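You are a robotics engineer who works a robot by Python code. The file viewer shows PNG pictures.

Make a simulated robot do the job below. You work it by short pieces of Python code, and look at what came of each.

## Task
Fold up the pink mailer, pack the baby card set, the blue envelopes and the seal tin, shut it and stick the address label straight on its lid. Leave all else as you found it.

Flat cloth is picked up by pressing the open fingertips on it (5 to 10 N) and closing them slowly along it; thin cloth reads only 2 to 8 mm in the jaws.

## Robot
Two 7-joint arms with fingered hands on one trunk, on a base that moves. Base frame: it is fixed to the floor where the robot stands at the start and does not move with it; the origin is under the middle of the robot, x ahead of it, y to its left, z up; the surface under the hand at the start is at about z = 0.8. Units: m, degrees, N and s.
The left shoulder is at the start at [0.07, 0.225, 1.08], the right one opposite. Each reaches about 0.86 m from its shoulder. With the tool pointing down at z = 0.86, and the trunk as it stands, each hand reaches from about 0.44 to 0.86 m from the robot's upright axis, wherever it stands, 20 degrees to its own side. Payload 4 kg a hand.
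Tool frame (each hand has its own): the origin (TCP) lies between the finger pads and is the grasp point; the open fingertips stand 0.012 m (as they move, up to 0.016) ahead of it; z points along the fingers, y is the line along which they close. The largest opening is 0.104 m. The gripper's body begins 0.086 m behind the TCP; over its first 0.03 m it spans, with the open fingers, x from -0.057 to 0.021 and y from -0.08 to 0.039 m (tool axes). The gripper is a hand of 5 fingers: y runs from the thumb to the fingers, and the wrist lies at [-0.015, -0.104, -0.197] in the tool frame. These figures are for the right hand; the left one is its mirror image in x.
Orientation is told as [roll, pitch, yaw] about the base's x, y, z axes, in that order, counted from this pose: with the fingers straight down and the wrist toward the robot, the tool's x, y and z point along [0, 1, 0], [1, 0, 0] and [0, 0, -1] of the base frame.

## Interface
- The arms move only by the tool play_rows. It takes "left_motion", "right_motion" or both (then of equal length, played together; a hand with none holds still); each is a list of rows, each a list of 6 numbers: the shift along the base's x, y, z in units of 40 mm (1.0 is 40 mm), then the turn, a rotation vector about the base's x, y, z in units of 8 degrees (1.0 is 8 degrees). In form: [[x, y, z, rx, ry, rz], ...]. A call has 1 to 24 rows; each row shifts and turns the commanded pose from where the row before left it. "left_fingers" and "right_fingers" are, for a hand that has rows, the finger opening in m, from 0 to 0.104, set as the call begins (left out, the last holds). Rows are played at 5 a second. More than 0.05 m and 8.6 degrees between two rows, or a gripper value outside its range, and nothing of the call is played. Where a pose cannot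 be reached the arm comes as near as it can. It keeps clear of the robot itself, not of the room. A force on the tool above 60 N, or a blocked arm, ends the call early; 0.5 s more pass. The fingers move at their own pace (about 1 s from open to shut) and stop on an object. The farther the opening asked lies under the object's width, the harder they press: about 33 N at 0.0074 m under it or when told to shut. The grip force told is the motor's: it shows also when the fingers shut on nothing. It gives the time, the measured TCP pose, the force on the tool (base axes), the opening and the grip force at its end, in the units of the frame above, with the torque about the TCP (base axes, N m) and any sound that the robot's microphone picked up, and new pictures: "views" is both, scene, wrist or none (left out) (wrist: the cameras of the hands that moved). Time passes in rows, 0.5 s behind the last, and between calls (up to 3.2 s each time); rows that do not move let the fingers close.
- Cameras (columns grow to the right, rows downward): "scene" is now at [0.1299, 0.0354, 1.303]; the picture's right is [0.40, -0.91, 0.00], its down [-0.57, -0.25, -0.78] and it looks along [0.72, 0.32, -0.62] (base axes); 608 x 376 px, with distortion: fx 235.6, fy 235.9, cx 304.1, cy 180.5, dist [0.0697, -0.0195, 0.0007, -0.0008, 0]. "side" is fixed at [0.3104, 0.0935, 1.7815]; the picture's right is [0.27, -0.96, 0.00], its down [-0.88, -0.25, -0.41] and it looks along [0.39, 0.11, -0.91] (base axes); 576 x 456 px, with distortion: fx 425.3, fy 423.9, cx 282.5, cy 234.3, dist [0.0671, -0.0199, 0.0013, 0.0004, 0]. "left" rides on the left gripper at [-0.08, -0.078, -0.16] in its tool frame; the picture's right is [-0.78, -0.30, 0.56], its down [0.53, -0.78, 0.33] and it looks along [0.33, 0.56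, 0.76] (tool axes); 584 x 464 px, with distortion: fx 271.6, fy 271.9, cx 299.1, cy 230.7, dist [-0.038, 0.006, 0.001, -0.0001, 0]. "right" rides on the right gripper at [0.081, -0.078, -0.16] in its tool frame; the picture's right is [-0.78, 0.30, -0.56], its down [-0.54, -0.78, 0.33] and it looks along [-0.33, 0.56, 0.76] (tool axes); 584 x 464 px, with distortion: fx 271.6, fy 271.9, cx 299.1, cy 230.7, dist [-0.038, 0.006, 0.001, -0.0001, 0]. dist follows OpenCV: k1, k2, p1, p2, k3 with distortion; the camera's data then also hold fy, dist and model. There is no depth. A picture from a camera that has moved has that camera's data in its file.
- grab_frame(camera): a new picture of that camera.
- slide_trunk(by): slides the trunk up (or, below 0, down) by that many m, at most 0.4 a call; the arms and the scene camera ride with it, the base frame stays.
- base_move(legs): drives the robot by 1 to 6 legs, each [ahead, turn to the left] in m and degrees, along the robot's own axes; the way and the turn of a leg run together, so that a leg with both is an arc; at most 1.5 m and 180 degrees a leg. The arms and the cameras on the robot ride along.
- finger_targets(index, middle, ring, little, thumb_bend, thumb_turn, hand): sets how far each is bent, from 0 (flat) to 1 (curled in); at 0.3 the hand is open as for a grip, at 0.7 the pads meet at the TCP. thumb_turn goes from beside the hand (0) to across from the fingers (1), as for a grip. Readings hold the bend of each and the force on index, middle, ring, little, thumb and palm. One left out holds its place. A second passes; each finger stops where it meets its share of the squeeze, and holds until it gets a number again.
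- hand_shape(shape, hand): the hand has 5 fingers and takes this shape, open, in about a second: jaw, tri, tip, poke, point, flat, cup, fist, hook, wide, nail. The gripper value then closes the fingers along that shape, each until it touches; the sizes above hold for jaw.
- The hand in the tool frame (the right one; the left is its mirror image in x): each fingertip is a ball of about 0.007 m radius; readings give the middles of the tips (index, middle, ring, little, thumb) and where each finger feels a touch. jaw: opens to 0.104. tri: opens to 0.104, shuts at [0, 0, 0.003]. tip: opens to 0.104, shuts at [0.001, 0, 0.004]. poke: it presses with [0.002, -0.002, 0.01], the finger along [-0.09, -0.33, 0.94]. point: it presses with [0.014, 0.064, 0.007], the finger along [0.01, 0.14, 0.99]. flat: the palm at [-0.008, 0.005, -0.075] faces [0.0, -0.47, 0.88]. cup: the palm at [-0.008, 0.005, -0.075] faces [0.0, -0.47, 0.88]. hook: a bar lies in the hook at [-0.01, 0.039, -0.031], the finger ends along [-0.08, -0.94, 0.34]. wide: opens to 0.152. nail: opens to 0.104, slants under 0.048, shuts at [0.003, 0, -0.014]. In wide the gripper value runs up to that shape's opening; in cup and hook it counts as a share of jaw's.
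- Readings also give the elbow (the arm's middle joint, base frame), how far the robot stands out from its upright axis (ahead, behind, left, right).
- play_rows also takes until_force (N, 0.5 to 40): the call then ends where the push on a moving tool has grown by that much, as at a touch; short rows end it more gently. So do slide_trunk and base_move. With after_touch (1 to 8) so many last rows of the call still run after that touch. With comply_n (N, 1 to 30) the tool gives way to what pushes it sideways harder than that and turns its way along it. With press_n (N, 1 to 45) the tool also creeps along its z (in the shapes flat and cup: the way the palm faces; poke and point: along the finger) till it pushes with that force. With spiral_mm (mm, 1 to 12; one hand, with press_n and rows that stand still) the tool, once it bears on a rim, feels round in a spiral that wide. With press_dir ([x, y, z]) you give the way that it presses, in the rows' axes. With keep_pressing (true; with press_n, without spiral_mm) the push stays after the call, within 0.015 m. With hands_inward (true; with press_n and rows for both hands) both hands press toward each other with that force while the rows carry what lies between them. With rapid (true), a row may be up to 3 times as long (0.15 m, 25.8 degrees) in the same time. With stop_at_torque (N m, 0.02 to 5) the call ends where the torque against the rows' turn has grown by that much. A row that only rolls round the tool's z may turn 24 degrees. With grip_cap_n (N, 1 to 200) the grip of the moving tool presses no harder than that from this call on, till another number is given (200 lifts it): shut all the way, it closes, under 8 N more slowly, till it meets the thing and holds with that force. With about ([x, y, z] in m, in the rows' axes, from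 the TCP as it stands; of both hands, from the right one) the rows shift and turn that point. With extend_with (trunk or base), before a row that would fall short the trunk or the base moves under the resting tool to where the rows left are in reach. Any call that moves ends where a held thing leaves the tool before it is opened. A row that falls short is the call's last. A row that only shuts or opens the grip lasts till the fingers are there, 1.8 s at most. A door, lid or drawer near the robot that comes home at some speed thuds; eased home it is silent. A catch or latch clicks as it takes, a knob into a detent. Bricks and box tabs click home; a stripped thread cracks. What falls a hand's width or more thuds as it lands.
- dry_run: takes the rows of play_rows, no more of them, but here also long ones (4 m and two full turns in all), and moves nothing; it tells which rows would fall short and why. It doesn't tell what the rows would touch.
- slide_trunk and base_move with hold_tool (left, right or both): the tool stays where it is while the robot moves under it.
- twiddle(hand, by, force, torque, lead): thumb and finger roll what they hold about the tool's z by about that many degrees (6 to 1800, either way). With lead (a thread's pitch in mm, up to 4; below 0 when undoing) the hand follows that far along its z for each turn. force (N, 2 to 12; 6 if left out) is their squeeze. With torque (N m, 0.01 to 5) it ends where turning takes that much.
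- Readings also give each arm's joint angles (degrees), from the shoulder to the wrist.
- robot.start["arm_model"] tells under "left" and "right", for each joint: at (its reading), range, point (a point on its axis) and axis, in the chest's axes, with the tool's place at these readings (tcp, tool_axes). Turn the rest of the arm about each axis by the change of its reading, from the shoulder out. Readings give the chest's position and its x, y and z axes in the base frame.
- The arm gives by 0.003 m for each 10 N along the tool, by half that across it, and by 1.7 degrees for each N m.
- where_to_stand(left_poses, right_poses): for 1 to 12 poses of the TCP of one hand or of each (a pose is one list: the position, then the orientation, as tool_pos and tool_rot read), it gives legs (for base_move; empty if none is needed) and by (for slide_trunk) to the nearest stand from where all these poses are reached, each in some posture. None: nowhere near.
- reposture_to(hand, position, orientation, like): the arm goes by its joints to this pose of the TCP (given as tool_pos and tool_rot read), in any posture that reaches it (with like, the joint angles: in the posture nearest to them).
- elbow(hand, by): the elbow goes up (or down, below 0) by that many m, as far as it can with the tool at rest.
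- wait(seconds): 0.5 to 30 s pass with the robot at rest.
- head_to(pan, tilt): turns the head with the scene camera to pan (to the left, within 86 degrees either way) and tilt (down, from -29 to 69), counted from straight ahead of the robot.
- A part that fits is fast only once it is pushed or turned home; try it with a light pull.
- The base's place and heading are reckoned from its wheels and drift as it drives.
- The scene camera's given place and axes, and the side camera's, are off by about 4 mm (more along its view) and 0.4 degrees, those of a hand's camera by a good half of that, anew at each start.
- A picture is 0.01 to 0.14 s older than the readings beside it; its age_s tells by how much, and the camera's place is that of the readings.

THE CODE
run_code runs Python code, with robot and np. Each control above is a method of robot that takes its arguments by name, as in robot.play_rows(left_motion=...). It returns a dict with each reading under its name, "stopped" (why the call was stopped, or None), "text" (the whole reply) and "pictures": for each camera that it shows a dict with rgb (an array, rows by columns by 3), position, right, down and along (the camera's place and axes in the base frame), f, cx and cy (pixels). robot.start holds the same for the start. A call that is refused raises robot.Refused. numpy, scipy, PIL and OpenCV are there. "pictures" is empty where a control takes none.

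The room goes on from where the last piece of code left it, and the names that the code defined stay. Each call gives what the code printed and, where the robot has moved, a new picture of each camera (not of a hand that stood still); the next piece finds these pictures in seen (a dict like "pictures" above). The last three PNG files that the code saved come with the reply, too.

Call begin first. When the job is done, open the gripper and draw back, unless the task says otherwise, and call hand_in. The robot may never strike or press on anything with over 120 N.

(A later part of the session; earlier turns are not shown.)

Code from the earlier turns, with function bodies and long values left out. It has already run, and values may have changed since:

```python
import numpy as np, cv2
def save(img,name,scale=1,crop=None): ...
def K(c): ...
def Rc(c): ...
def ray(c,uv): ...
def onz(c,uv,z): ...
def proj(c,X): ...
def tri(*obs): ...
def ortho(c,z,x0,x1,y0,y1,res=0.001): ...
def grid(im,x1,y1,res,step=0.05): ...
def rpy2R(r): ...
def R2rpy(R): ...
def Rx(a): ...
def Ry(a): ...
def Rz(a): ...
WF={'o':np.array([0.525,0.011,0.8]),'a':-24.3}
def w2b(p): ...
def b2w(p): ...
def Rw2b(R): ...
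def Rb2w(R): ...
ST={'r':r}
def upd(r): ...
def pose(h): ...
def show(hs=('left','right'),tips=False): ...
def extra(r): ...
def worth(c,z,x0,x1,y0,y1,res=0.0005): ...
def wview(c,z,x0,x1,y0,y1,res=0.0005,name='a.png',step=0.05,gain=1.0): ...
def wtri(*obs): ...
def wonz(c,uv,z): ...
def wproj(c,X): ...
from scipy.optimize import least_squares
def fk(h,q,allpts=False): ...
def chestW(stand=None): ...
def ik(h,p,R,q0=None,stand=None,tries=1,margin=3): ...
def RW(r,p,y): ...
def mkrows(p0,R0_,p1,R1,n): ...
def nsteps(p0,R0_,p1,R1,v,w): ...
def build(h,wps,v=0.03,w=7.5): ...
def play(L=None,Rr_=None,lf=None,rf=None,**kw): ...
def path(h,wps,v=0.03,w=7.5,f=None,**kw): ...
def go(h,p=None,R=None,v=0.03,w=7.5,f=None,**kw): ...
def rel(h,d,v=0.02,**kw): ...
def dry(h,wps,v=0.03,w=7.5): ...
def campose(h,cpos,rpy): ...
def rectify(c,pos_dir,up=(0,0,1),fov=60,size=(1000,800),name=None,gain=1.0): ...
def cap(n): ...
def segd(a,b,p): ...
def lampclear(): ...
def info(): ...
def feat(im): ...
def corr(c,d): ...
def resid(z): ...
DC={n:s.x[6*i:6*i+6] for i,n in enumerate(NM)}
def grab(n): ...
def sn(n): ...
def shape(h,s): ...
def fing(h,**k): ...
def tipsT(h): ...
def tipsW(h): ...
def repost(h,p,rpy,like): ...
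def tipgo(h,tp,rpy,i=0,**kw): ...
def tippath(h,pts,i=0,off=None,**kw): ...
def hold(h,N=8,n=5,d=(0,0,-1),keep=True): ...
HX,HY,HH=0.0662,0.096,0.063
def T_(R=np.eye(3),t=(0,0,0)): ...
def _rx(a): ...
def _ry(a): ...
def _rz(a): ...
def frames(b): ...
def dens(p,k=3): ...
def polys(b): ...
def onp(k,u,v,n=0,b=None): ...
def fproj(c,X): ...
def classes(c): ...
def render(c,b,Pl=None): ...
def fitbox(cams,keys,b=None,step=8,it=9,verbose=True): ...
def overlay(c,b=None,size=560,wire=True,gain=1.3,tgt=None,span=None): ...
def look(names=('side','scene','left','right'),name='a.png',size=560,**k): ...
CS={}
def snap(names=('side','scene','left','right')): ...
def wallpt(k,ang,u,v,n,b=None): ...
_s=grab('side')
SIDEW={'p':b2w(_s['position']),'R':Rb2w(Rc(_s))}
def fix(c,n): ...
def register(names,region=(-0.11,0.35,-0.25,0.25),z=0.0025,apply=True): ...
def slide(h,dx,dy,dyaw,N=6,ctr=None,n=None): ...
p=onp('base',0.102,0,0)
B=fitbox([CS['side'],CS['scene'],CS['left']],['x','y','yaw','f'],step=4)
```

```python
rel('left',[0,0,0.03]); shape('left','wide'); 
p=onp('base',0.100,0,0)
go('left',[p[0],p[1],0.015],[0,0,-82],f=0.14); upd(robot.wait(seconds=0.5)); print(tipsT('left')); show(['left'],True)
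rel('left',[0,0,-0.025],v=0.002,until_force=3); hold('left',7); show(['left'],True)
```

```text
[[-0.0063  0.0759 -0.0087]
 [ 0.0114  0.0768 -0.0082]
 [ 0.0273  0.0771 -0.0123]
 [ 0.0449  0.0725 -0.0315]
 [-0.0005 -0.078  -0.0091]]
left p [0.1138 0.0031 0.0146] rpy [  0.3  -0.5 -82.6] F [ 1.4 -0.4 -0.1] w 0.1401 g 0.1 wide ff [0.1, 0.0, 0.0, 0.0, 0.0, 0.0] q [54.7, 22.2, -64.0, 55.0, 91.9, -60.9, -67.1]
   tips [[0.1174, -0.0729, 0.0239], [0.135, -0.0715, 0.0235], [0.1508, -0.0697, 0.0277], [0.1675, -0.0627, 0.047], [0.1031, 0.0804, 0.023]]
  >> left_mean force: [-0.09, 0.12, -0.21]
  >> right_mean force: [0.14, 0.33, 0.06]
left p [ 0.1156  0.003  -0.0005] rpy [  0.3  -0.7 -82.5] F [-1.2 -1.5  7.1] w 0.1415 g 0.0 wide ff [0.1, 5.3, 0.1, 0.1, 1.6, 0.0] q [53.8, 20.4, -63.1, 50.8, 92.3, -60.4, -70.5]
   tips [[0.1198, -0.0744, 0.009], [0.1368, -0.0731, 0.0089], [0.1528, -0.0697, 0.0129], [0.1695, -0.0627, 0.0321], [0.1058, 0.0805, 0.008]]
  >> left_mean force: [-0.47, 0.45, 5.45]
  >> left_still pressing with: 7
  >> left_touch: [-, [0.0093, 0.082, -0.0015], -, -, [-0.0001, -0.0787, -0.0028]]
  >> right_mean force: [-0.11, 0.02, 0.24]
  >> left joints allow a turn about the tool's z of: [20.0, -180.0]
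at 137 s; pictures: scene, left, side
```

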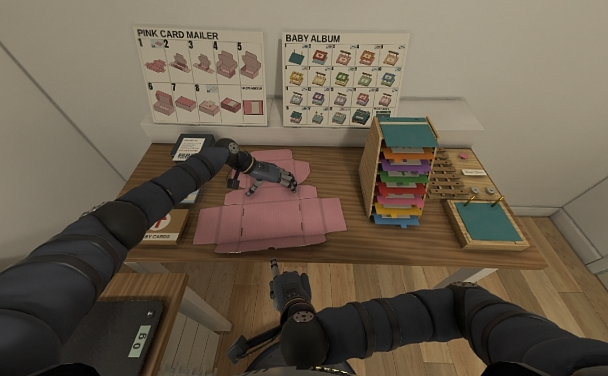

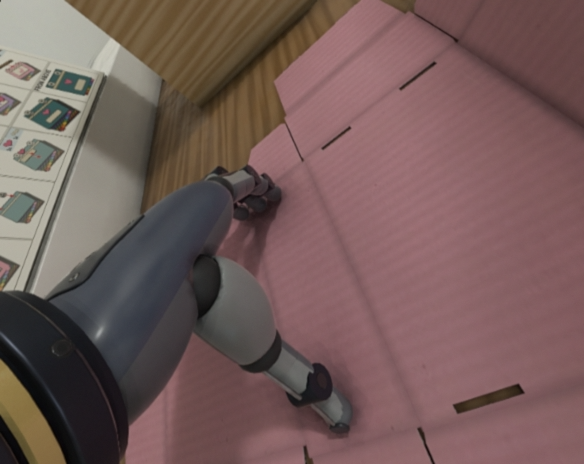

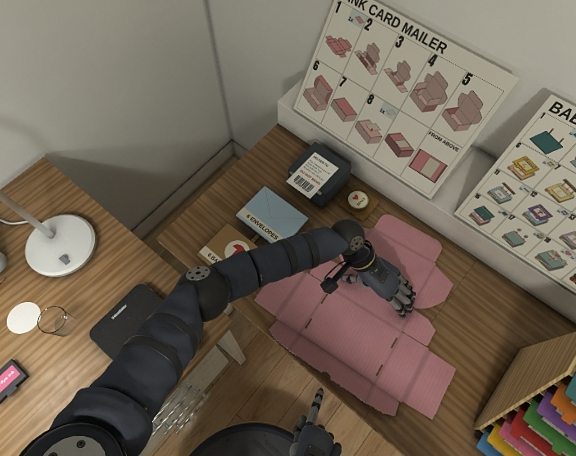

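```python
slide('left',-0.012,0.0,-3,N=7); show(['left'],True)
snap(); B=fitbox([CS['side'],CS['scene'],CS['left']],['x','y','yaw','f'],step=4)
```

```text
left p [ 0.1038 -0.002   0.001 ] rpy [  0.4  -0.3 -85.2] F [2.2 0.5 7.3] w 0.137 g 1.1 wide ff [0.0, 2.5, 0.0, 0.1, 4.4, 0.0] q [53.4, 21.2, -63.6, 53.9, 91.6, -61.4, -70.3]
   tips [[0.1044, -0.0771, 0.0091], [0.122, -0.076, 0.0097], [0.1374, -0.0764, 0.0139], [0.1545, -0.0703, 0.0332], [0.0991, 0.0716, 0.008]]
  >> left_mean force: [2.98, 0.85, 8.18]
  >> left_still pressing with: 7
  >> left_touch: [-, [0.0073, 0.0793, -0.0016], -, -, [0.0018, -0.0731, -0.0011]]
  >> right_mean force: [-0.21, 0.0, -0.18]
  >> left joints allow a turn about the tool's z of: [30.0, -190.0]
{'x': 0.0134, 'y': -0.0075, 'yaw': 5.8, 'f': 40.1}
at 139 s; pictures: scene, left, side
```

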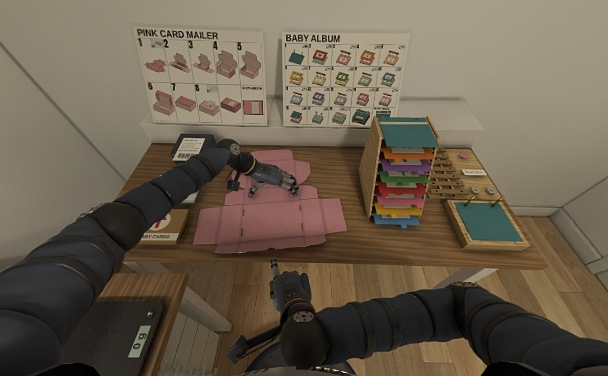

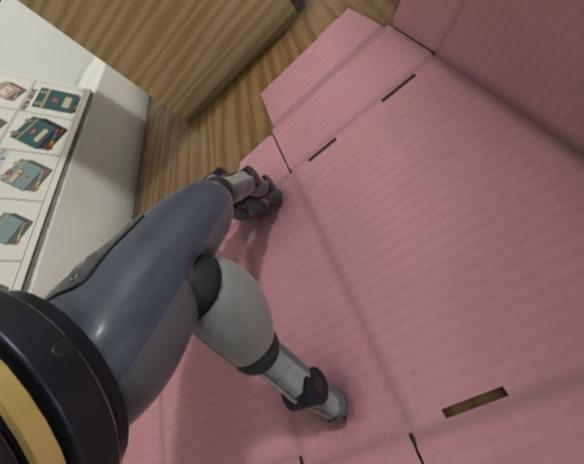

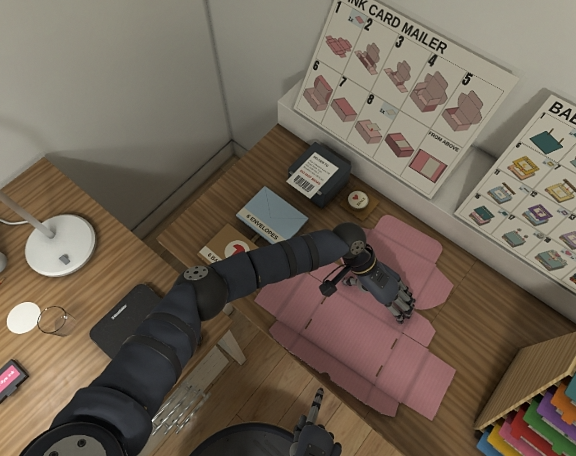

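```python
hold('left',11); 
def tiltb(b,a):
    bb=dict(b); h=onp('base',HX,0,0,b); bb['pitch']=a; h2=onp('base',HX,0,0,bb)
    bb['x']+=h[0]-h2[0];bb['y']+=h[1]-h2[1];bb['z']+=h[2]-h2[2];bb['b']=a; return bb
P0=onp('f',-0.036,-0.004,-0.010); print(P0)
tippath('right',[(P0+[-0.04,-0.005,-0.003],[0,-15,15]),(P0+[-0.008,0,-0.003],[0,-15,15])],v=0.012); show(['right'],True)
pts=[(onp('f',-0.036,-0.004,-0.009,tiltb(B,a)),[0,-15,15],2) for a in range(0,31,5)]
tippath('right',pts); show(tips=True)
B0=dict(B); B=tiltb(B0,27); snap(); look(tgt=[0.03,0,0.04],span=0.45)
```

```text
[-0.0859 -0.0216  0.0182]
right p [-0.1754 -0.0569 -0.0346] rpy [  0.2 -14.8  14.7] F [1.1 0.1 0.7] w 0.0474 g 0.1 fingers ff [0.1, 0.0, 0.0, 0.0, 0.1, 0.0] q [27.7, 19.8, -100.4, 110.5, -28.0, -83.5, 89.8]
   tips [[-0.0943, -0.0228, 0.0143], [-0.194, -0.0714, 0.0195], [-0.1944, -0.0874, 0.0238], [-0.192, -0.0992, 0.0276], [-0.1567, -0.0278, 0.0088]]
  >> left_still pressing with: 11
  >> left_touch: [-, [0.0083, 0.0792, -0.0011], -, -, [0.0011, -0.078, -0.0039]]
  >> right joints allow a turn about the tool's z of: [80.0, -110.0]
left p [ 0.1035 -0.0018  0.0001] rpy [  0.5  -0.5 -85.2] F [ 0.5  1.9 11.6] w 0.1406 g 3.4 wide ff [0.8, 4.9, 0.1, 0.0, 5.5, 0.0] q [53.2, 20.9, -63.3, 53.3, 91.6, -61.3, -70.8]
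   tips [[0.104, -0.0762, 0.0082], [0.1212, -0.0775, 0.0098], [0.1371, -0.0762, 0.0133], [0.1541, -0.07, 0.0326], [0.0983, 0.0749, 0.0088]]
right p [-0.1358 -0.0519  0.0513] rpy [  0.  -15.4  15.2] F [-1.3 -0.1 -0.4] w 0.0534 g 0.3 fingers ff [0.9, 0.0, 0.0, 0.0, 0.0, 0.0] q [35.7, 19.5, -94.3, 121.1, -17.6, -90.6, 81.4]
   tips [[-0.0527, -0.015, 0.1123], [-0.1548, -0.0665, 0.1052], [-0.1551, -0.0825, 0.1095], [-0.1527, -0.0942, 0.1133], [-0.1177, -0.0226, 0.0949]]
  >> left_still pressing with: 11
  >> left_touch: [[-0.006, 0.0736, -0.0016], [0.0082, 0.0809, -0.0017], -, -, [0.0008, -0.0774, -0.0033]]
  >> right_touch: [[0.0118, 0.1114, -0.0371], -, -, -, -]
  >> right joints allow a turn about the tool's z of: [60.0, -110.0]
at 146 s; pictures: scene, right, left, side, a.png
```

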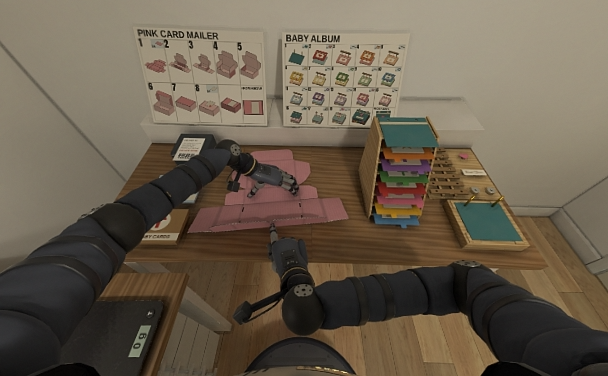

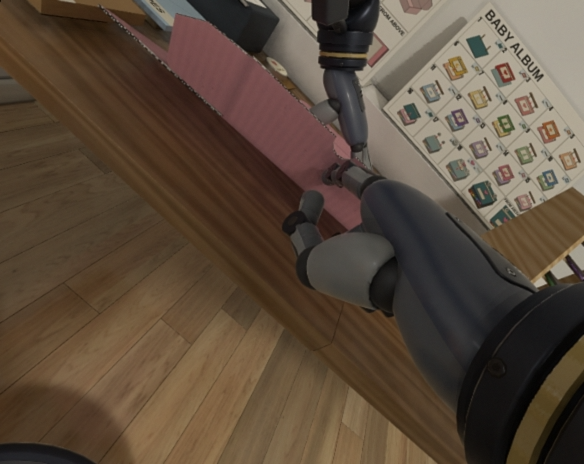

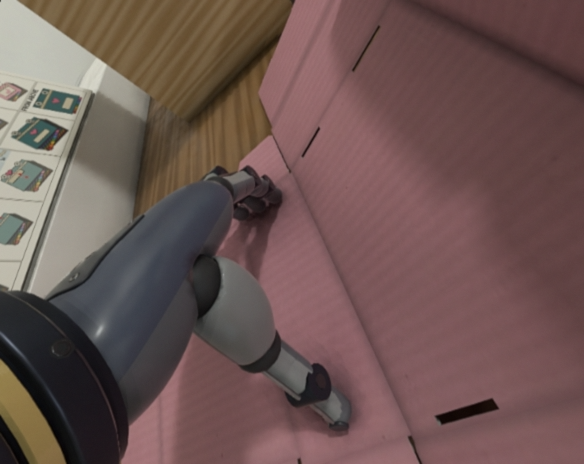

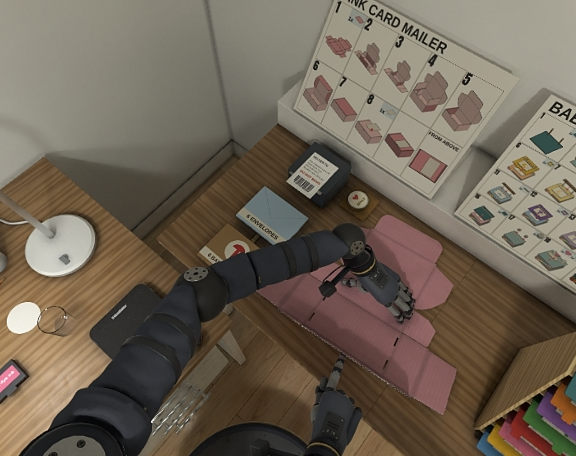

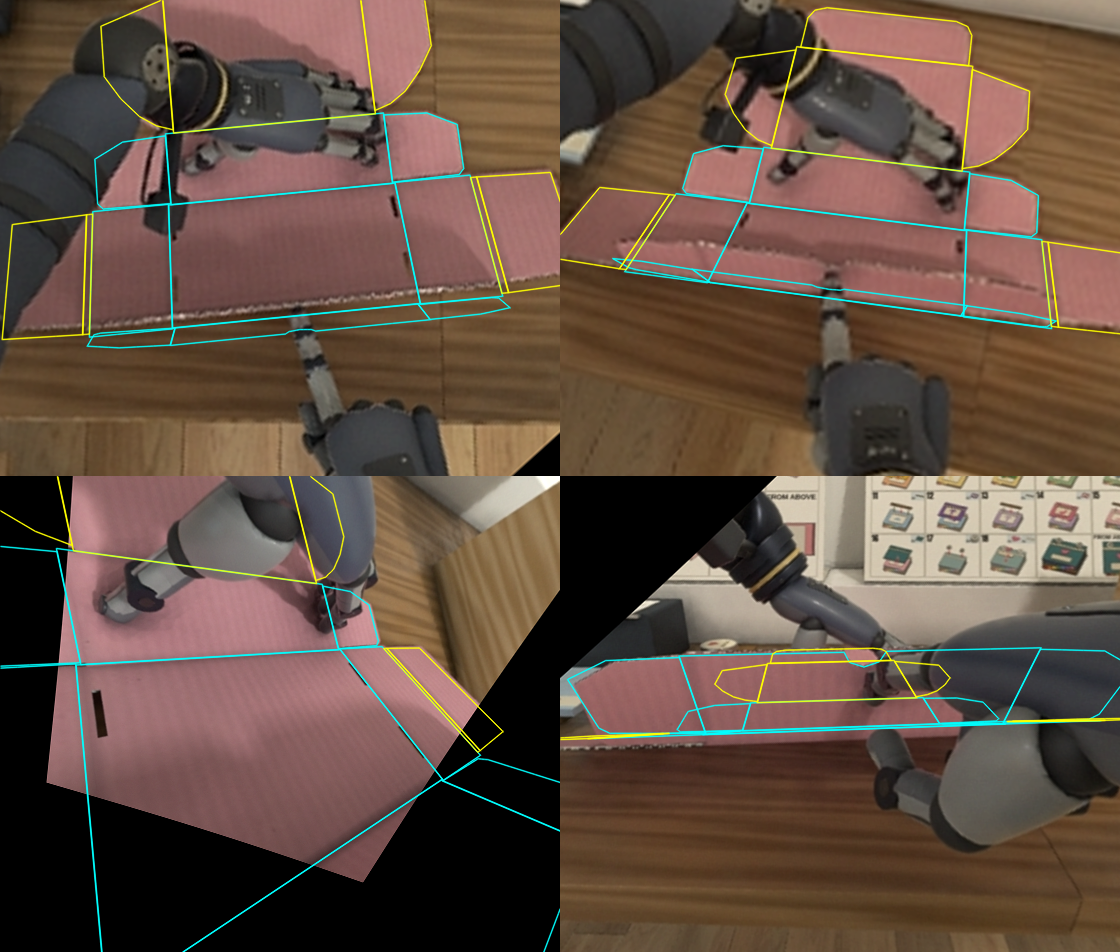

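```python
B0['f']=50
pts=[(onp('f',-0.02,-0.004,-0.010,tiltb(B0,a)),[0,-15,15],3) for a in (30,35,40,45,50)]
print(np.array([p[0] for p in pts]))
tippath('right',pts); show(tips=True)
B=tiltb(B0,48); snap(); B=fitbox([CS['side'],CS['scene'],CS['left'],CS['right']],['x','z','pitch','b','f'],step=3); look(tgt=[0.03,0,0.06],span=0.45)
```

```text
[[-0.0477 -0.0178  0.0869]
 [-0.0399 -0.017   0.0977]
 [-0.0312 -0.0161  0.1078]
 [-0.0216 -0.0151  0.1171]
 [-0.0113 -0.0141  0.1256]]
left p [ 0.1035 -0.0019 -0.0001] rpy [  0.5  -0.5 -85.2] F [ 0.4  1.8 10.5] w 0.141 g 3.4 wide ff [0.4, 4.7, 0.0, 0.0, 5.3, 0.1] q [53.1, 20.9, -63.3, 53.4, 91.5, -61.3, -70.8]
   tips [[0.1026, -0.0767, 0.0088], [0.1211, -0.0776, 0.0096], [0.1371, -0.0763, 0.0131], [0.154, -0.0701, 0.0324], [0.0983, 0.0748, 0.0086]]
right p [-0.0946 -0.0503  0.0653] rpy [ -0.3 -14.8  15.1] F [-1.7 -0.  -0.1] w 0.0484 g 1.0 fingers ff [1.2, 0.0, 0.0, 0.0, 0.1, 0.0] q [39.4, 19.3, -89.6, 118.6, -11.2, -87.8, 78.5]
   tips [[-0.0126, -0.0218, 0.1115], [-0.1132, -0.0645, 0.1195], [-0.1136, -0.0804, 0.1239], [-0.1111, -0.0922, 0.1278], [-0.0761, -0.0208, 0.1086]]
  >> left_still pressing with: 11
  >> left_touch: [[-0.0068, 0.075, -0.0018], [0.0082, 0.0807, -0.0018], -, -, [0.001, -0.0772, -0.0031]]
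  >> right_touch: [[0.0013, 0.1042, -0.0233], -, -, -, -]
  >> right joints allow a turn about the tool's z of: [60.0, -100.0]
{'x': 0.0383, 'z': 0.052, 'pitch': 50.2, 'b': 50.5, 'f': 39.3}
at 150 s; pictures: scene, right, side, a.png
```

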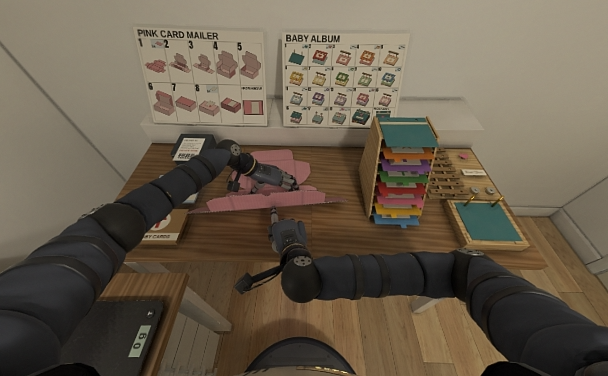

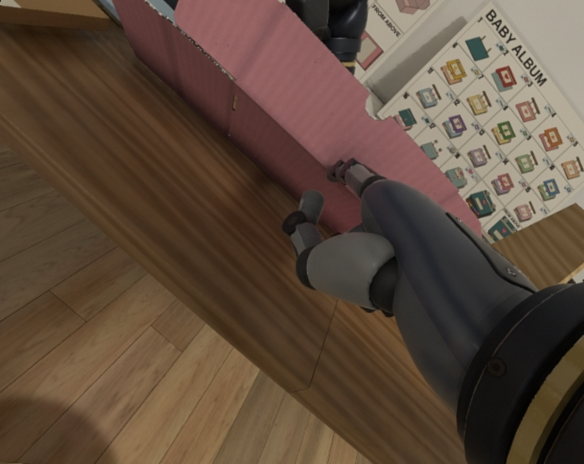

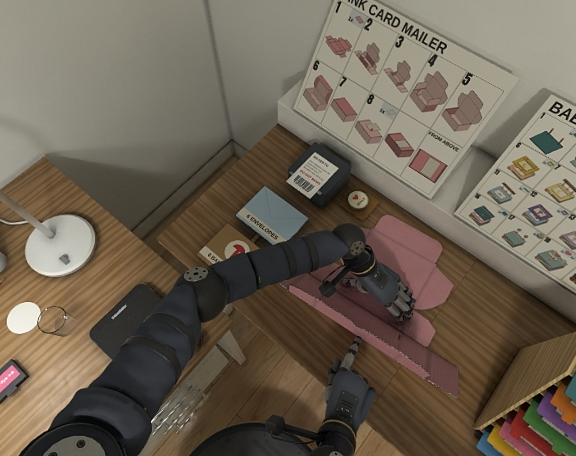

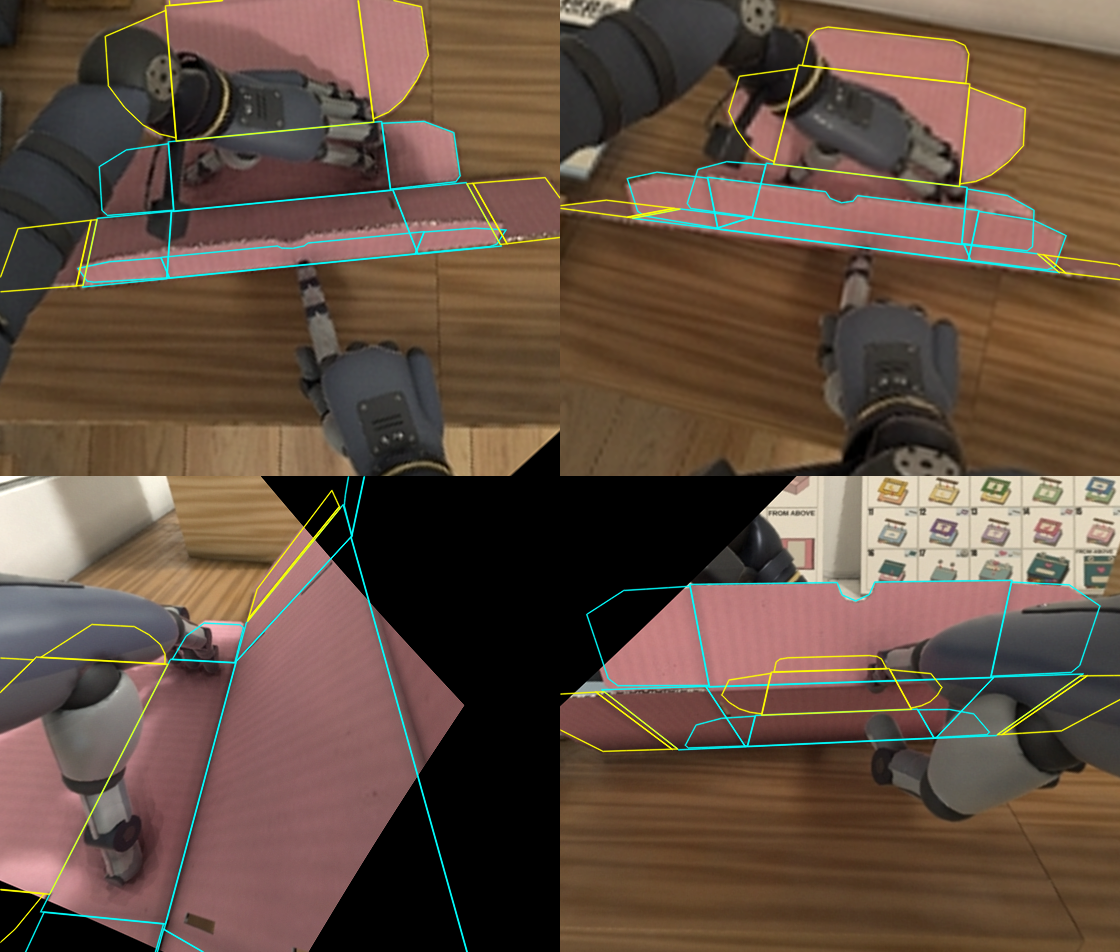

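```python
rel('right',[-0.09,-0.005,-0.05],v=0.01); upd(robot.wait(seconds=1)); show(['right'],True)
B0['f']=40; B=tiltb(B0,28); snap(); B=fitbox([CS['side'],CS['scene'],CS['left'],CS['right']],['x','z','pitch','b','f'],step=3); look(['side','right'],tgt=[0.03,0,0.06],span=0.45)
```

```text
right p [-0.1824 -0.0562  0.0138] rpy [ -0.3 -14.6  15. ] F [-0.3 -0.3  0.2] w 0.0469 g 0.0 fingers ff [0.0, 0.0, 0.1, 0.0, 0.1, 0.0] q [29.7, 19.4, -100.0, 119.4, -25.5, -91.6, 85.1]
   tips [[-0.1017, -0.0213, 0.0624], [-0.2009, -0.0702, 0.0681], [-0.2012, -0.0861, 0.0725], [-0.1988, -0.0979, 0.0764], [-0.1637, -0.0266, 0.057]]
  >> left_mean force: [1.17, 1.36, 10.42]
  >> left_still pressing with: 11
  >> left_touch: [[-0.007, 0.0752, -0.0022], [0.008, 0.081, -0.0028], -, -, [0.0005, -0.0766, -0.0027]]
  >> right_mean force: [0.0, -0.16, -0.02]
{'x': 0.019, 'z': 0.0312, 'pitch': 23.5, 'b': 22.8, 'f': 34.9}
at 154 s; pictures: scene, right, side, a.png
```

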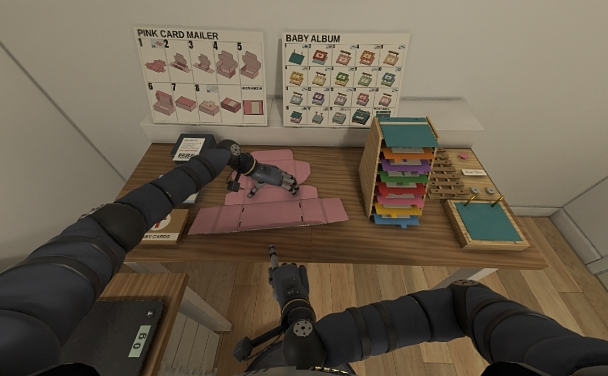

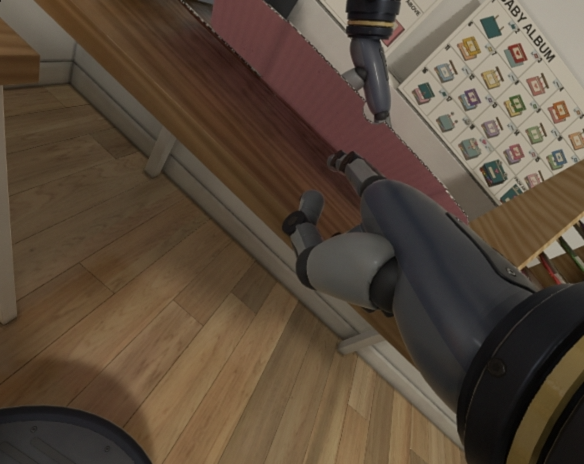

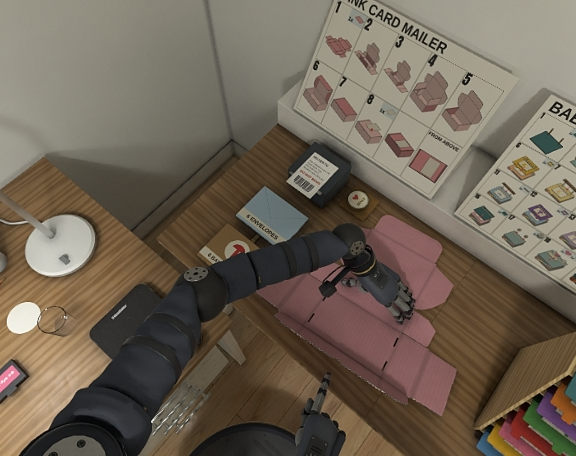

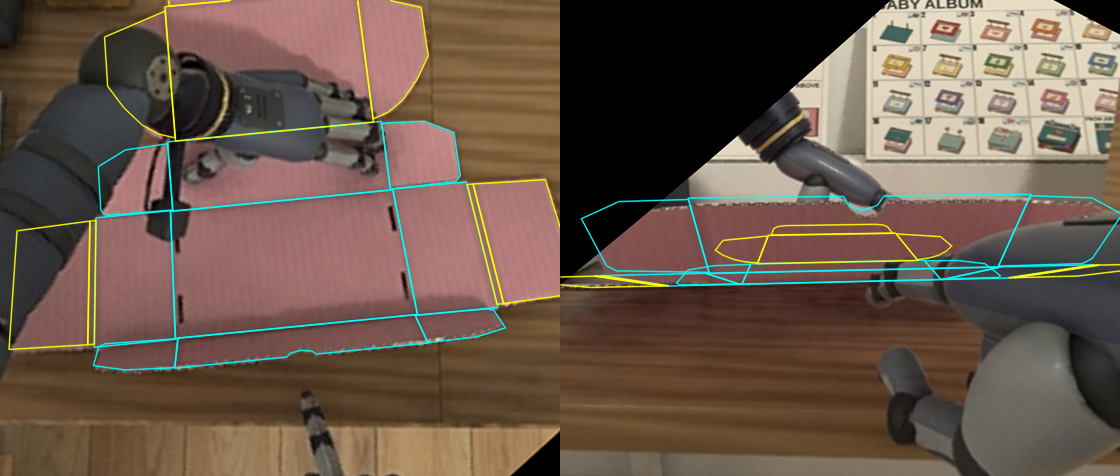

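```python
rel('right',[-0.05,-0.02,0.0]); shape('right','jaw'); play(Rr_=[[0.]*6]*5,rf=0.0); print(tipsT('right'))
rel('left',[0,0,0.075],v=0.012); snap(['side','scene']); B=fitbox([CS['side'],CS['scene']],['x','y','yaw','z','pitch','b','f'],step=4); look(['side','scene'],name='b.png')
Bf=dict(B0); Bf['b']=22
p=onp('base',0.003,0,0,Bf)
go('left',[p[0],p[1],0.075],[0,-0.5,-82],f=0.13); go('left',[p[0],p[1],0.012],[0,-0.5,-82],v=0.008)
rel('left',[0,0,-0.02],v=0.002,until_force=3); hold('left',11); show(['left'],True)
B=Bf; snap(); B=fitbox([CS['side'],CS['scene'],CS['left'],CS['right']],['x','y','yaw','b','l','f'],step=3); look()
```

```text
[[ 0.0069  0.0034  0.0043]
 [-0.0095  0.0024  0.0033]
 [-0.0272  0.0041 -0.0003]
 [-0.0433  0.0398 -0.0116]
 [-0.0014  0.001   0.0001]]
{'x': 0.0189, 'y': -0.0066, 'yaw': 5.9, 'z': 0.029, 'pitch': 23.5, 'b': 22.6, 'f': 36.0}
left p [ 0.0168 -0.0097  0.0037] rpy [  0.3  -1.  -82.1] F [-1.5  3.3 12. ] w 0.1305 g 0.0 wide ff [0.1, 8.1, 0.0, 0.0, 3.6, 0.1] q [44.9, 33.7, -65.7, 82.7, 82.9, -54.1, -50.3]
   tips [[0.0211, -0.0807, 0.0098], [0.0368, -0.0798, 0.0098], [0.0534, -0.0774, 0.0131], [0.0688, -0.0715, 0.0342], [0.0062, 0.0621, 0.008]]
  >> left_mean force: [-0.26, 1.68, 8.37]
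  >> left_still pressing with: 11
  >> left_touch: [-, [0.0081, 0.0762, 0.0026], -, -, [-0.0003, -0.072, 0.0001]]
  >> right_mean force: [0.03, 0.08, -0.26]
  >> left joints allow a turn about the tool's z of: [130.0, -160.0]
{'x': 0.0133, 'y': -0.0089, 'yaw': 6.2, 'b': 18.9, 'l': -1.5, 'f': 39.7}
at 168 s; pictures: scene, right, left, side, b.png, a.png
```

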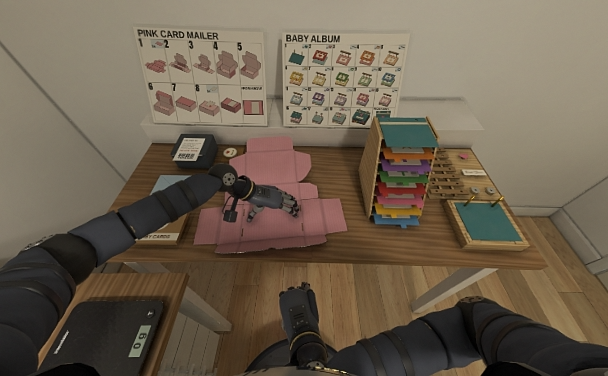

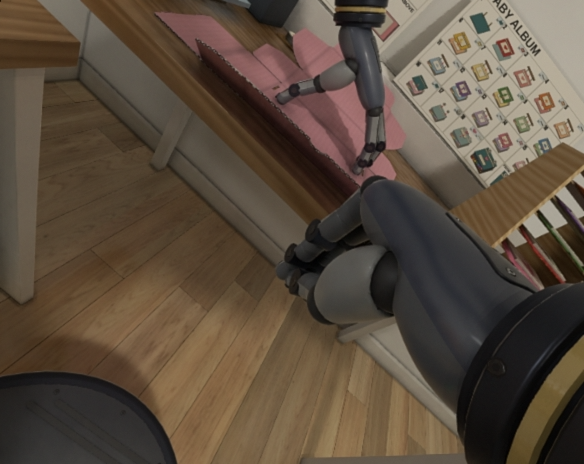

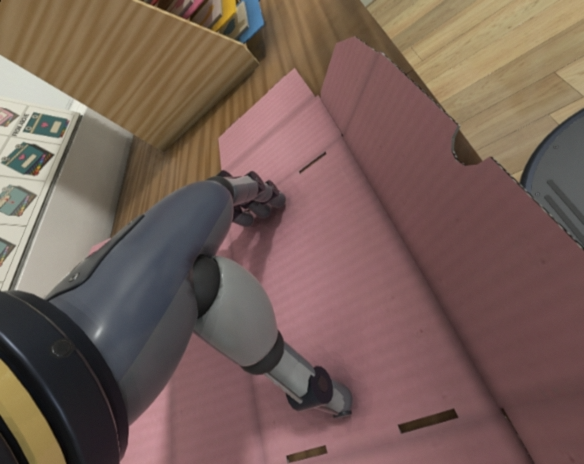

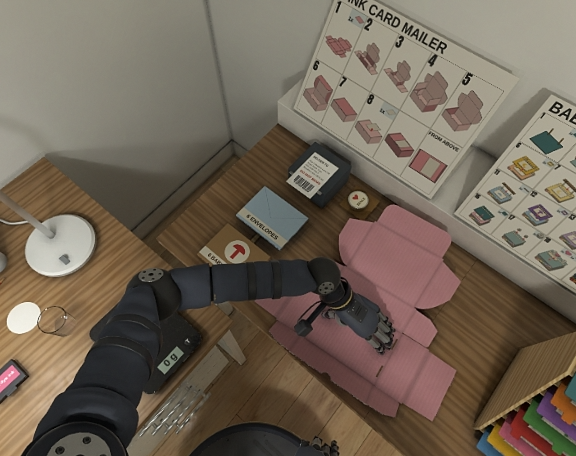

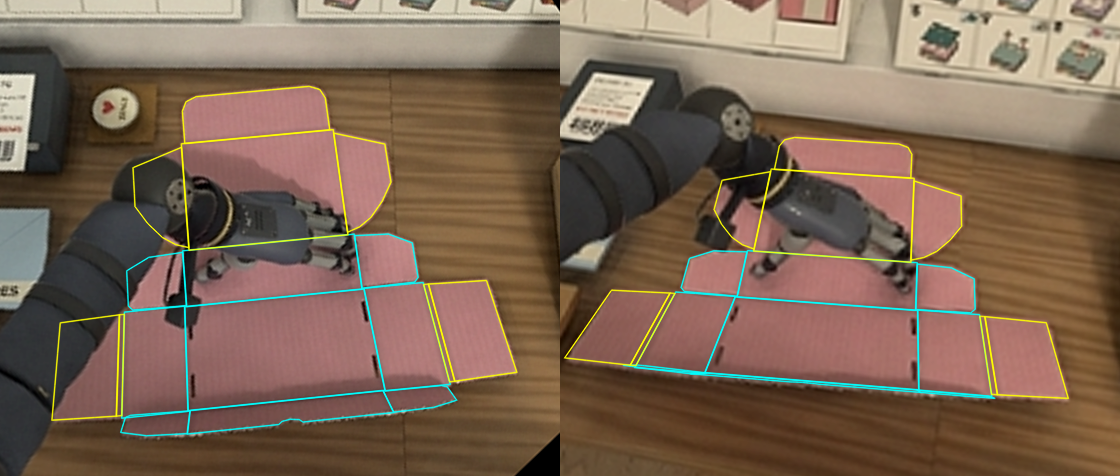

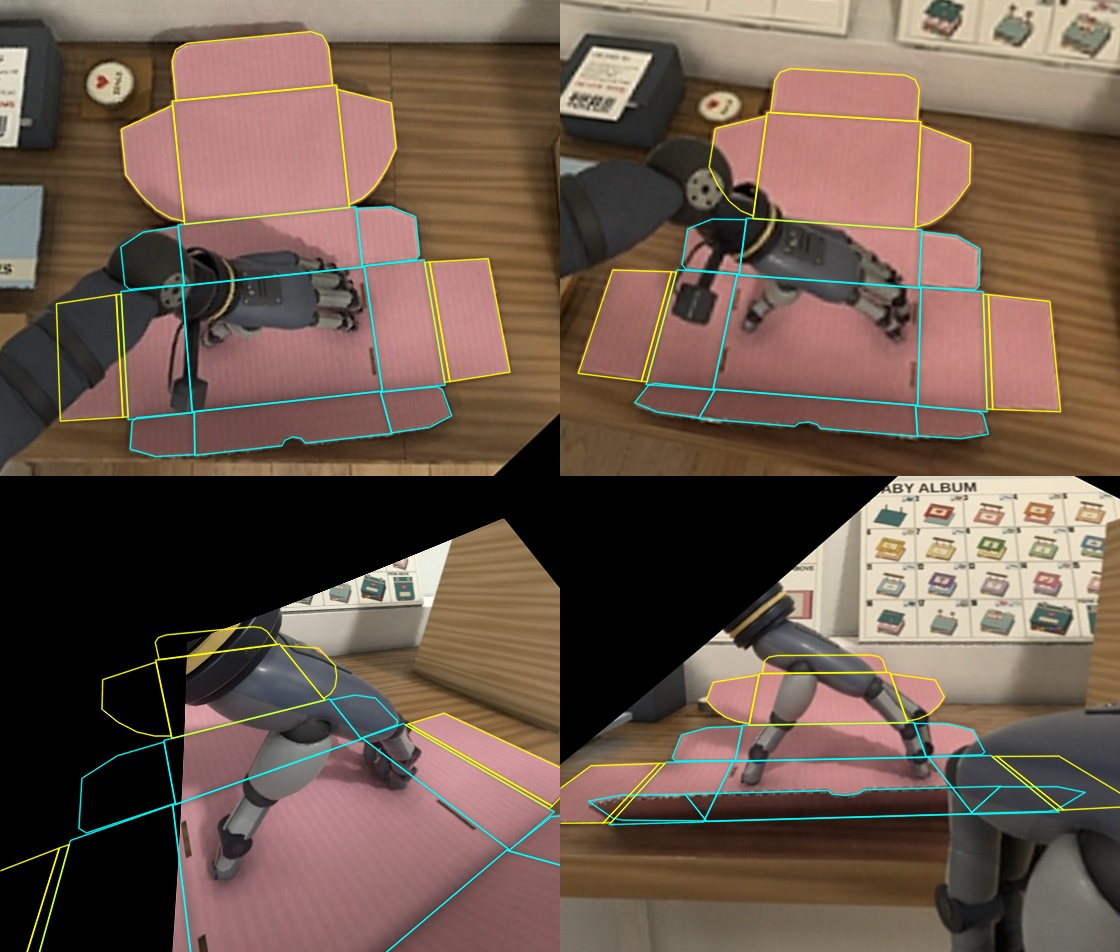

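```python
shape('right','tri'); play(Rr_=[[0.]*6]*8,rf=0.0); print(tipsT('right'))
yw=B['yaw']
OFF=np.array([-0.002,0.004,0.004])
P0=onp('f',-0.040,-0.022,-0.012); print(P0)
for pt,a in ((-55,40),(-40,90),(-35,115)):
    q=wallpt('f',a,-0.043,-0.022,-0.011); R=RW(0,pt,yw); print(q,ik('right',q-R@OFF,R))
R=RW(0,-50,yw); dry('right',[(P0+[-0.05,-0.005,0.003]-R@OFF,R),(P0-R@OFF,R)])
```

```text
[[ 0.0078  0.0255  0.004 ]
 [-0.0087  0.0044  0.0042]
 [-0.025  -0.0073 -0.0557]
 [-0.0359 -0.0076 -0.0611]
 [ 0.0003 -0.0055  0.003 ]]
[-0.0884 -0.0421  0.019 ]
[-0.0899 -0.0423  0.0219] (np.float64(0.0), array([  31.,   10., -110.,   90.,  -63.,  -97.,  108.]), array([-0.259, -0.363,  0.163]))
[-0.0611 -0.0391  0.0457] (np.float64(0.0), array([  35.,   13., -100.,  103.,  -45.,  -91.,   96.]), array([-0.236, -0.38 ,  0.18 ]))
[-0.042  -0.0371  0.0463] (np.float64(0.0), array([ 37.,  13., -96., 103., -37., -88.,  93.]), array([-0.227, -0.38 ,  0.186]))
every row is in reach
right fingertips at the last pose, as now bent (base frame): [[0.445, 0.002, 0.836], [0.427, -0.009, 0.819], [0.372, -0.008, 0.849], [0.363, -0.017, 0.852], [0.423, 0.001, 0.812]]
at 176 s; pictures: scene, right, side
```

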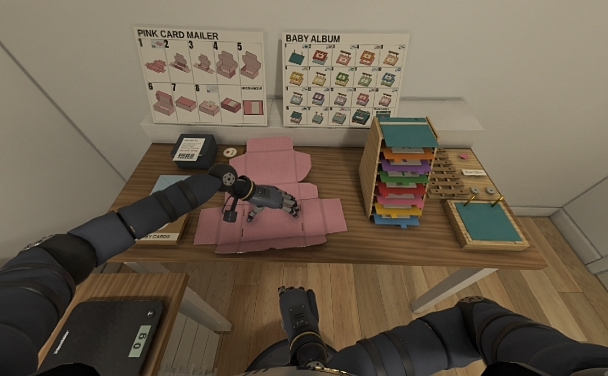

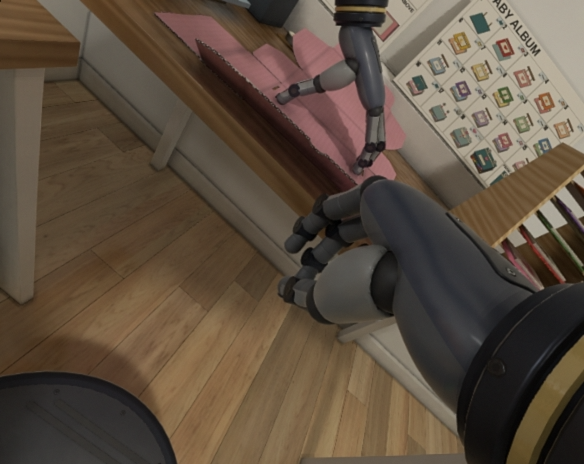

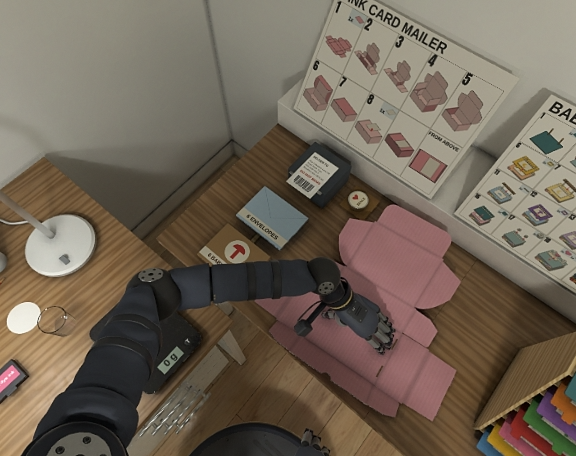

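```python
upd(robot.wait(seconds=2)); print(tipsT('right'),ST['r']['right_bend']); show(['right'])
play(Rr_=[[0.]*6]*8,rf=0.02); print(tipsT('right'),ST['r']['right_bend'])
play(Rr_=[[0.]*6]*8,rf=0.002); print(tipsT('right'),ST['r']['right_bend']); show(['right'])
```

```text
[[ 0.009   0.0045  0.0021]
 [-0.009   0.0012  0.0029]
 [-0.0252 -0.0078 -0.0584]
 [-0.0365 -0.0077 -0.0649]
 [ 0.0011  0.002   0.0017]] [0.71, 0.72, 0.98, 0.99, 0.7, 1.0]
right p [-0.2361 -0.0752  0.0149] rpy [ -0.3 -14.6  15.1] F [0.2 0.4 0.3] w 0.0 g 33.1 tri ff [0.1, 0.0, 0.0, 0.1, 0.1, 0.1] q [25.2, 21.4, -105.3, 124.0, -33.0, -96.4, 86.5]
  >> left_mean force: [-0.57, 2.3, 10.63]
  >> left_still pressing with: 11
  >> left_touch: [-, [0.0088, 0.0752, 0.0026], -, -, [-0.0002, -0.0732, 0.0001]]
  >> right_mean force: [0.01, -0.12, 0.08]
[[ 0.0091  0.0167  0.0038]
 [-0.0094  0.0169  0.0039]
 [-0.0237 -0.007  -0.0547]
 [-0.0358 -0.0081 -0.0627]
 [ 0.0003 -0.0181  0.0028]] [0.62, 0.62, 0.95, 0.96, 0.62, 1.0]
[[ 0.0086  0.0006  0.0026]
 [-0.0106 -0.0039  0.0001]
 [-0.0257 -0.0056 -0.0645]
 [-0.037  -0.0059 -0.07  ]
 [ 0.0006  0.0025 -0.0006]] [0.71, 0.73, 1.0, 1.0, 0.76, 1.0]
right p [-0.2362 -0.0752  0.015 ] rpy [ -0.3 -14.6  15.1] F [0.2 0.1 0.7] w 0.0 g 32.9 tri ff [0.0, 0.0, 0.1, 0.0, 0.0, 0.0] q [25.2, 21.4, -105.3, 124.0, -33.0, -96.4, 86.5]
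  >> left_mean force: [-0.89, 2.13, 11.24]
  >> left_still pressing with: 11
  >> left_touch: [-, [0.0094, 0.0756, 0.0025], -, -, [-0.0003, -0.0736, 0.0003]]
  >> right_mean force: [0.04, 0.01, 0.02]
  >> right joints allow a turn about the tool's z of: [80.0, -130.0]
at 183 s; pictures: scene, right, side
```

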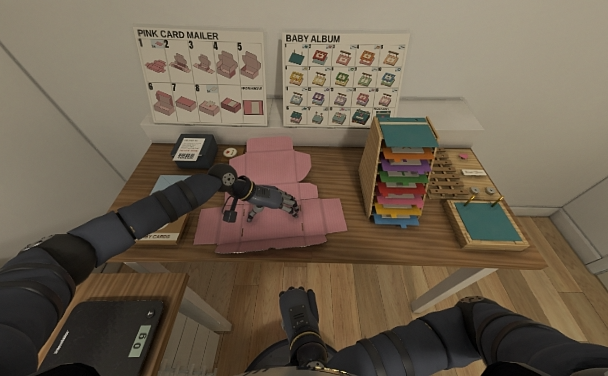

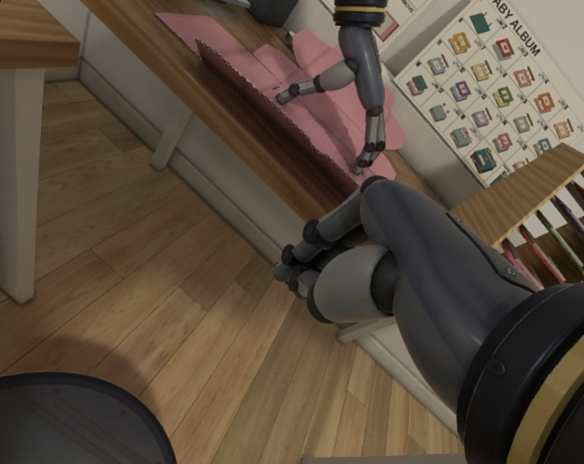

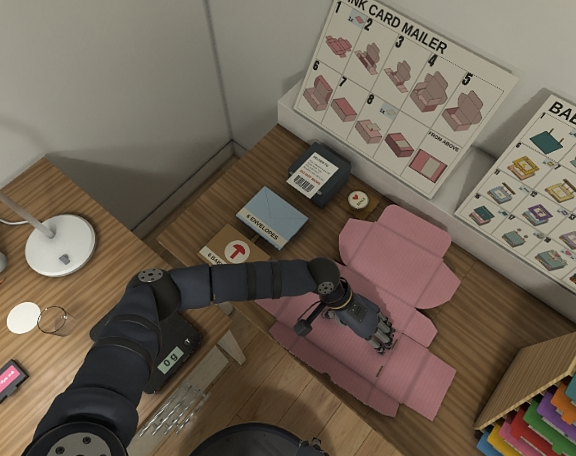

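```python
OFF=np.array([0.0,0.001,0.003]); v_=-0.014
P0=wallpt('f',40,-0.038,v_,-0.012)
tippath('right',[(P0+[-0.06,-0.006,0.003],[0,-50,yw])],off=OFF)
tippath('right',[(P0+[-0.01,-0.001,0.001],[0,-50,yw])],off=OFF,v=0.012); show(['right'],True)
for seg in ([(45,.039,-50),(55,.04,-50),(65,.042,-48),(75,.043,-46)],[(85,.044,-44),(95,.045,-42),(104,.045,-40),(112,.045,-40)]):
    tippath('right',[(wallpt('f',a,-s_,v_,-0.010),[0,pt,yw],2) for a,s_,pt in seg],off=OFF); show(tips=False); print(tipsW('right')[[0,1,4]])
B['f']=108; snap(); B=fitbox([CS['side'],CS['scene'],CS['left'],CS['right']],['x','y','yaw','f','fl','fr'],step=2); look(tgt=[-0.02,0,0.03],span=0.4)
```

```text
right p [-0.0999 -0.0369  0.0204] rpy [ -0.3 -50.1   6.5] F [0.  0.2 0.4] w 0.0 g 33.0 tri ff [0.0, 0.0, 0.1, 0.1, 0.1, 0.0] q [24.2, 12.0, -100.7, 93.1, -65.0, -89.8, 102.3]
   tips [[-0.0988, -0.0268, 0.0179], [-0.106, -0.0473, 0.0151], [-0.1493, -0.0678, 0.0598], [-0.1529, -0.0799, 0.0609], [-0.0983, -0.0371, 0.0255]]
  >> left_still pressing with: 11
  >> left_touch: [-, [0.0085, 0.0759, 0.003], -, -, [-0.0002, -0.0723, 0.0007]]
  >> right joints allow a turn about the tool's z of: [70.0, -160.0]
left p [ 0.0171 -0.0098  0.0034] rpy [  0.3  -1.4 -82.2] F [-1.1  1.7 10.4] w 0.1296 g 0.0 wide ff [0.0, 7.2, 0.0, 0.0, 3.2, 0.0] q [44.7, 33.8, -65.5, 82.8, 83.2, -53.9, -50.7]
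right p [-0.0781 -0.0323  0.0412] rpy [  0.3 -46.    5.9] F [-2.  -0.4 -0.7] w 0.0 g 33.4 tri ff [0.0, 0.0, 0.0, 0.1, 0.0, 0.0] q [26.6, 12.7, -96.4, 98.2, -58.1, -87.1, 96.7]
  >> left_still pressing with: 11
  >> left_touch: [-, [0.0083, 0.076, 0.0032], -, -, [0.0, -0.0725, -0.0003]]
  >> right joints allow a turn about the tool's z of: [60.0, -150.0]
[[-0.0772 -0.0223  0.0387]
 [-0.0846 -0.0427  0.0364]
 [-0.0761 -0.0325  0.0462]]
left p [ 0.0169 -0.0102  0.0033] rpy [  0.2  -1.3 -82.2] F [-0.6  1.  10.3] w 0.1296 g 0.0 wide ff [0.0, 7.6, 0.0, 0.0, 3.0, 0.0] q [44.7, 33.7, -65.6, 82.7, 83.2, -54.0, -50.7]
right p [-0.0449 -0.0292  0.0487] rpy [ -0.1 -40.1   6.3] F [-1.8  0.6  0. ] w 0.0 g 23.8 tri ff [0.0, 0.0, 0.0, 0.0, 0.0, 0.0] q [30.1, 12.6, -91.6, 99.8, -47.6, -83.7, 91.7]
  >> left_still pressing with: 11
  >> left_touch: [-, [0.0088, 0.0766, 0.0024], -, -, [0.0001, -0.0718, -0.0002]]
  >> right joints allow a turn about the tool's z of: [50.0, -130.0]
[[-0.0443 -0.0192  0.0459]
 [-0.0518 -0.0396  0.0447]
 [-0.0424 -0.029   0.0505]]
{'x': 0.0131, 'y': -0.0102, 'yaw': 6.5, 'f': 107.9, 'fl': -0.8, 'fr': 1.7}
at 191 s; pictures: scene, right, side, a.png
```

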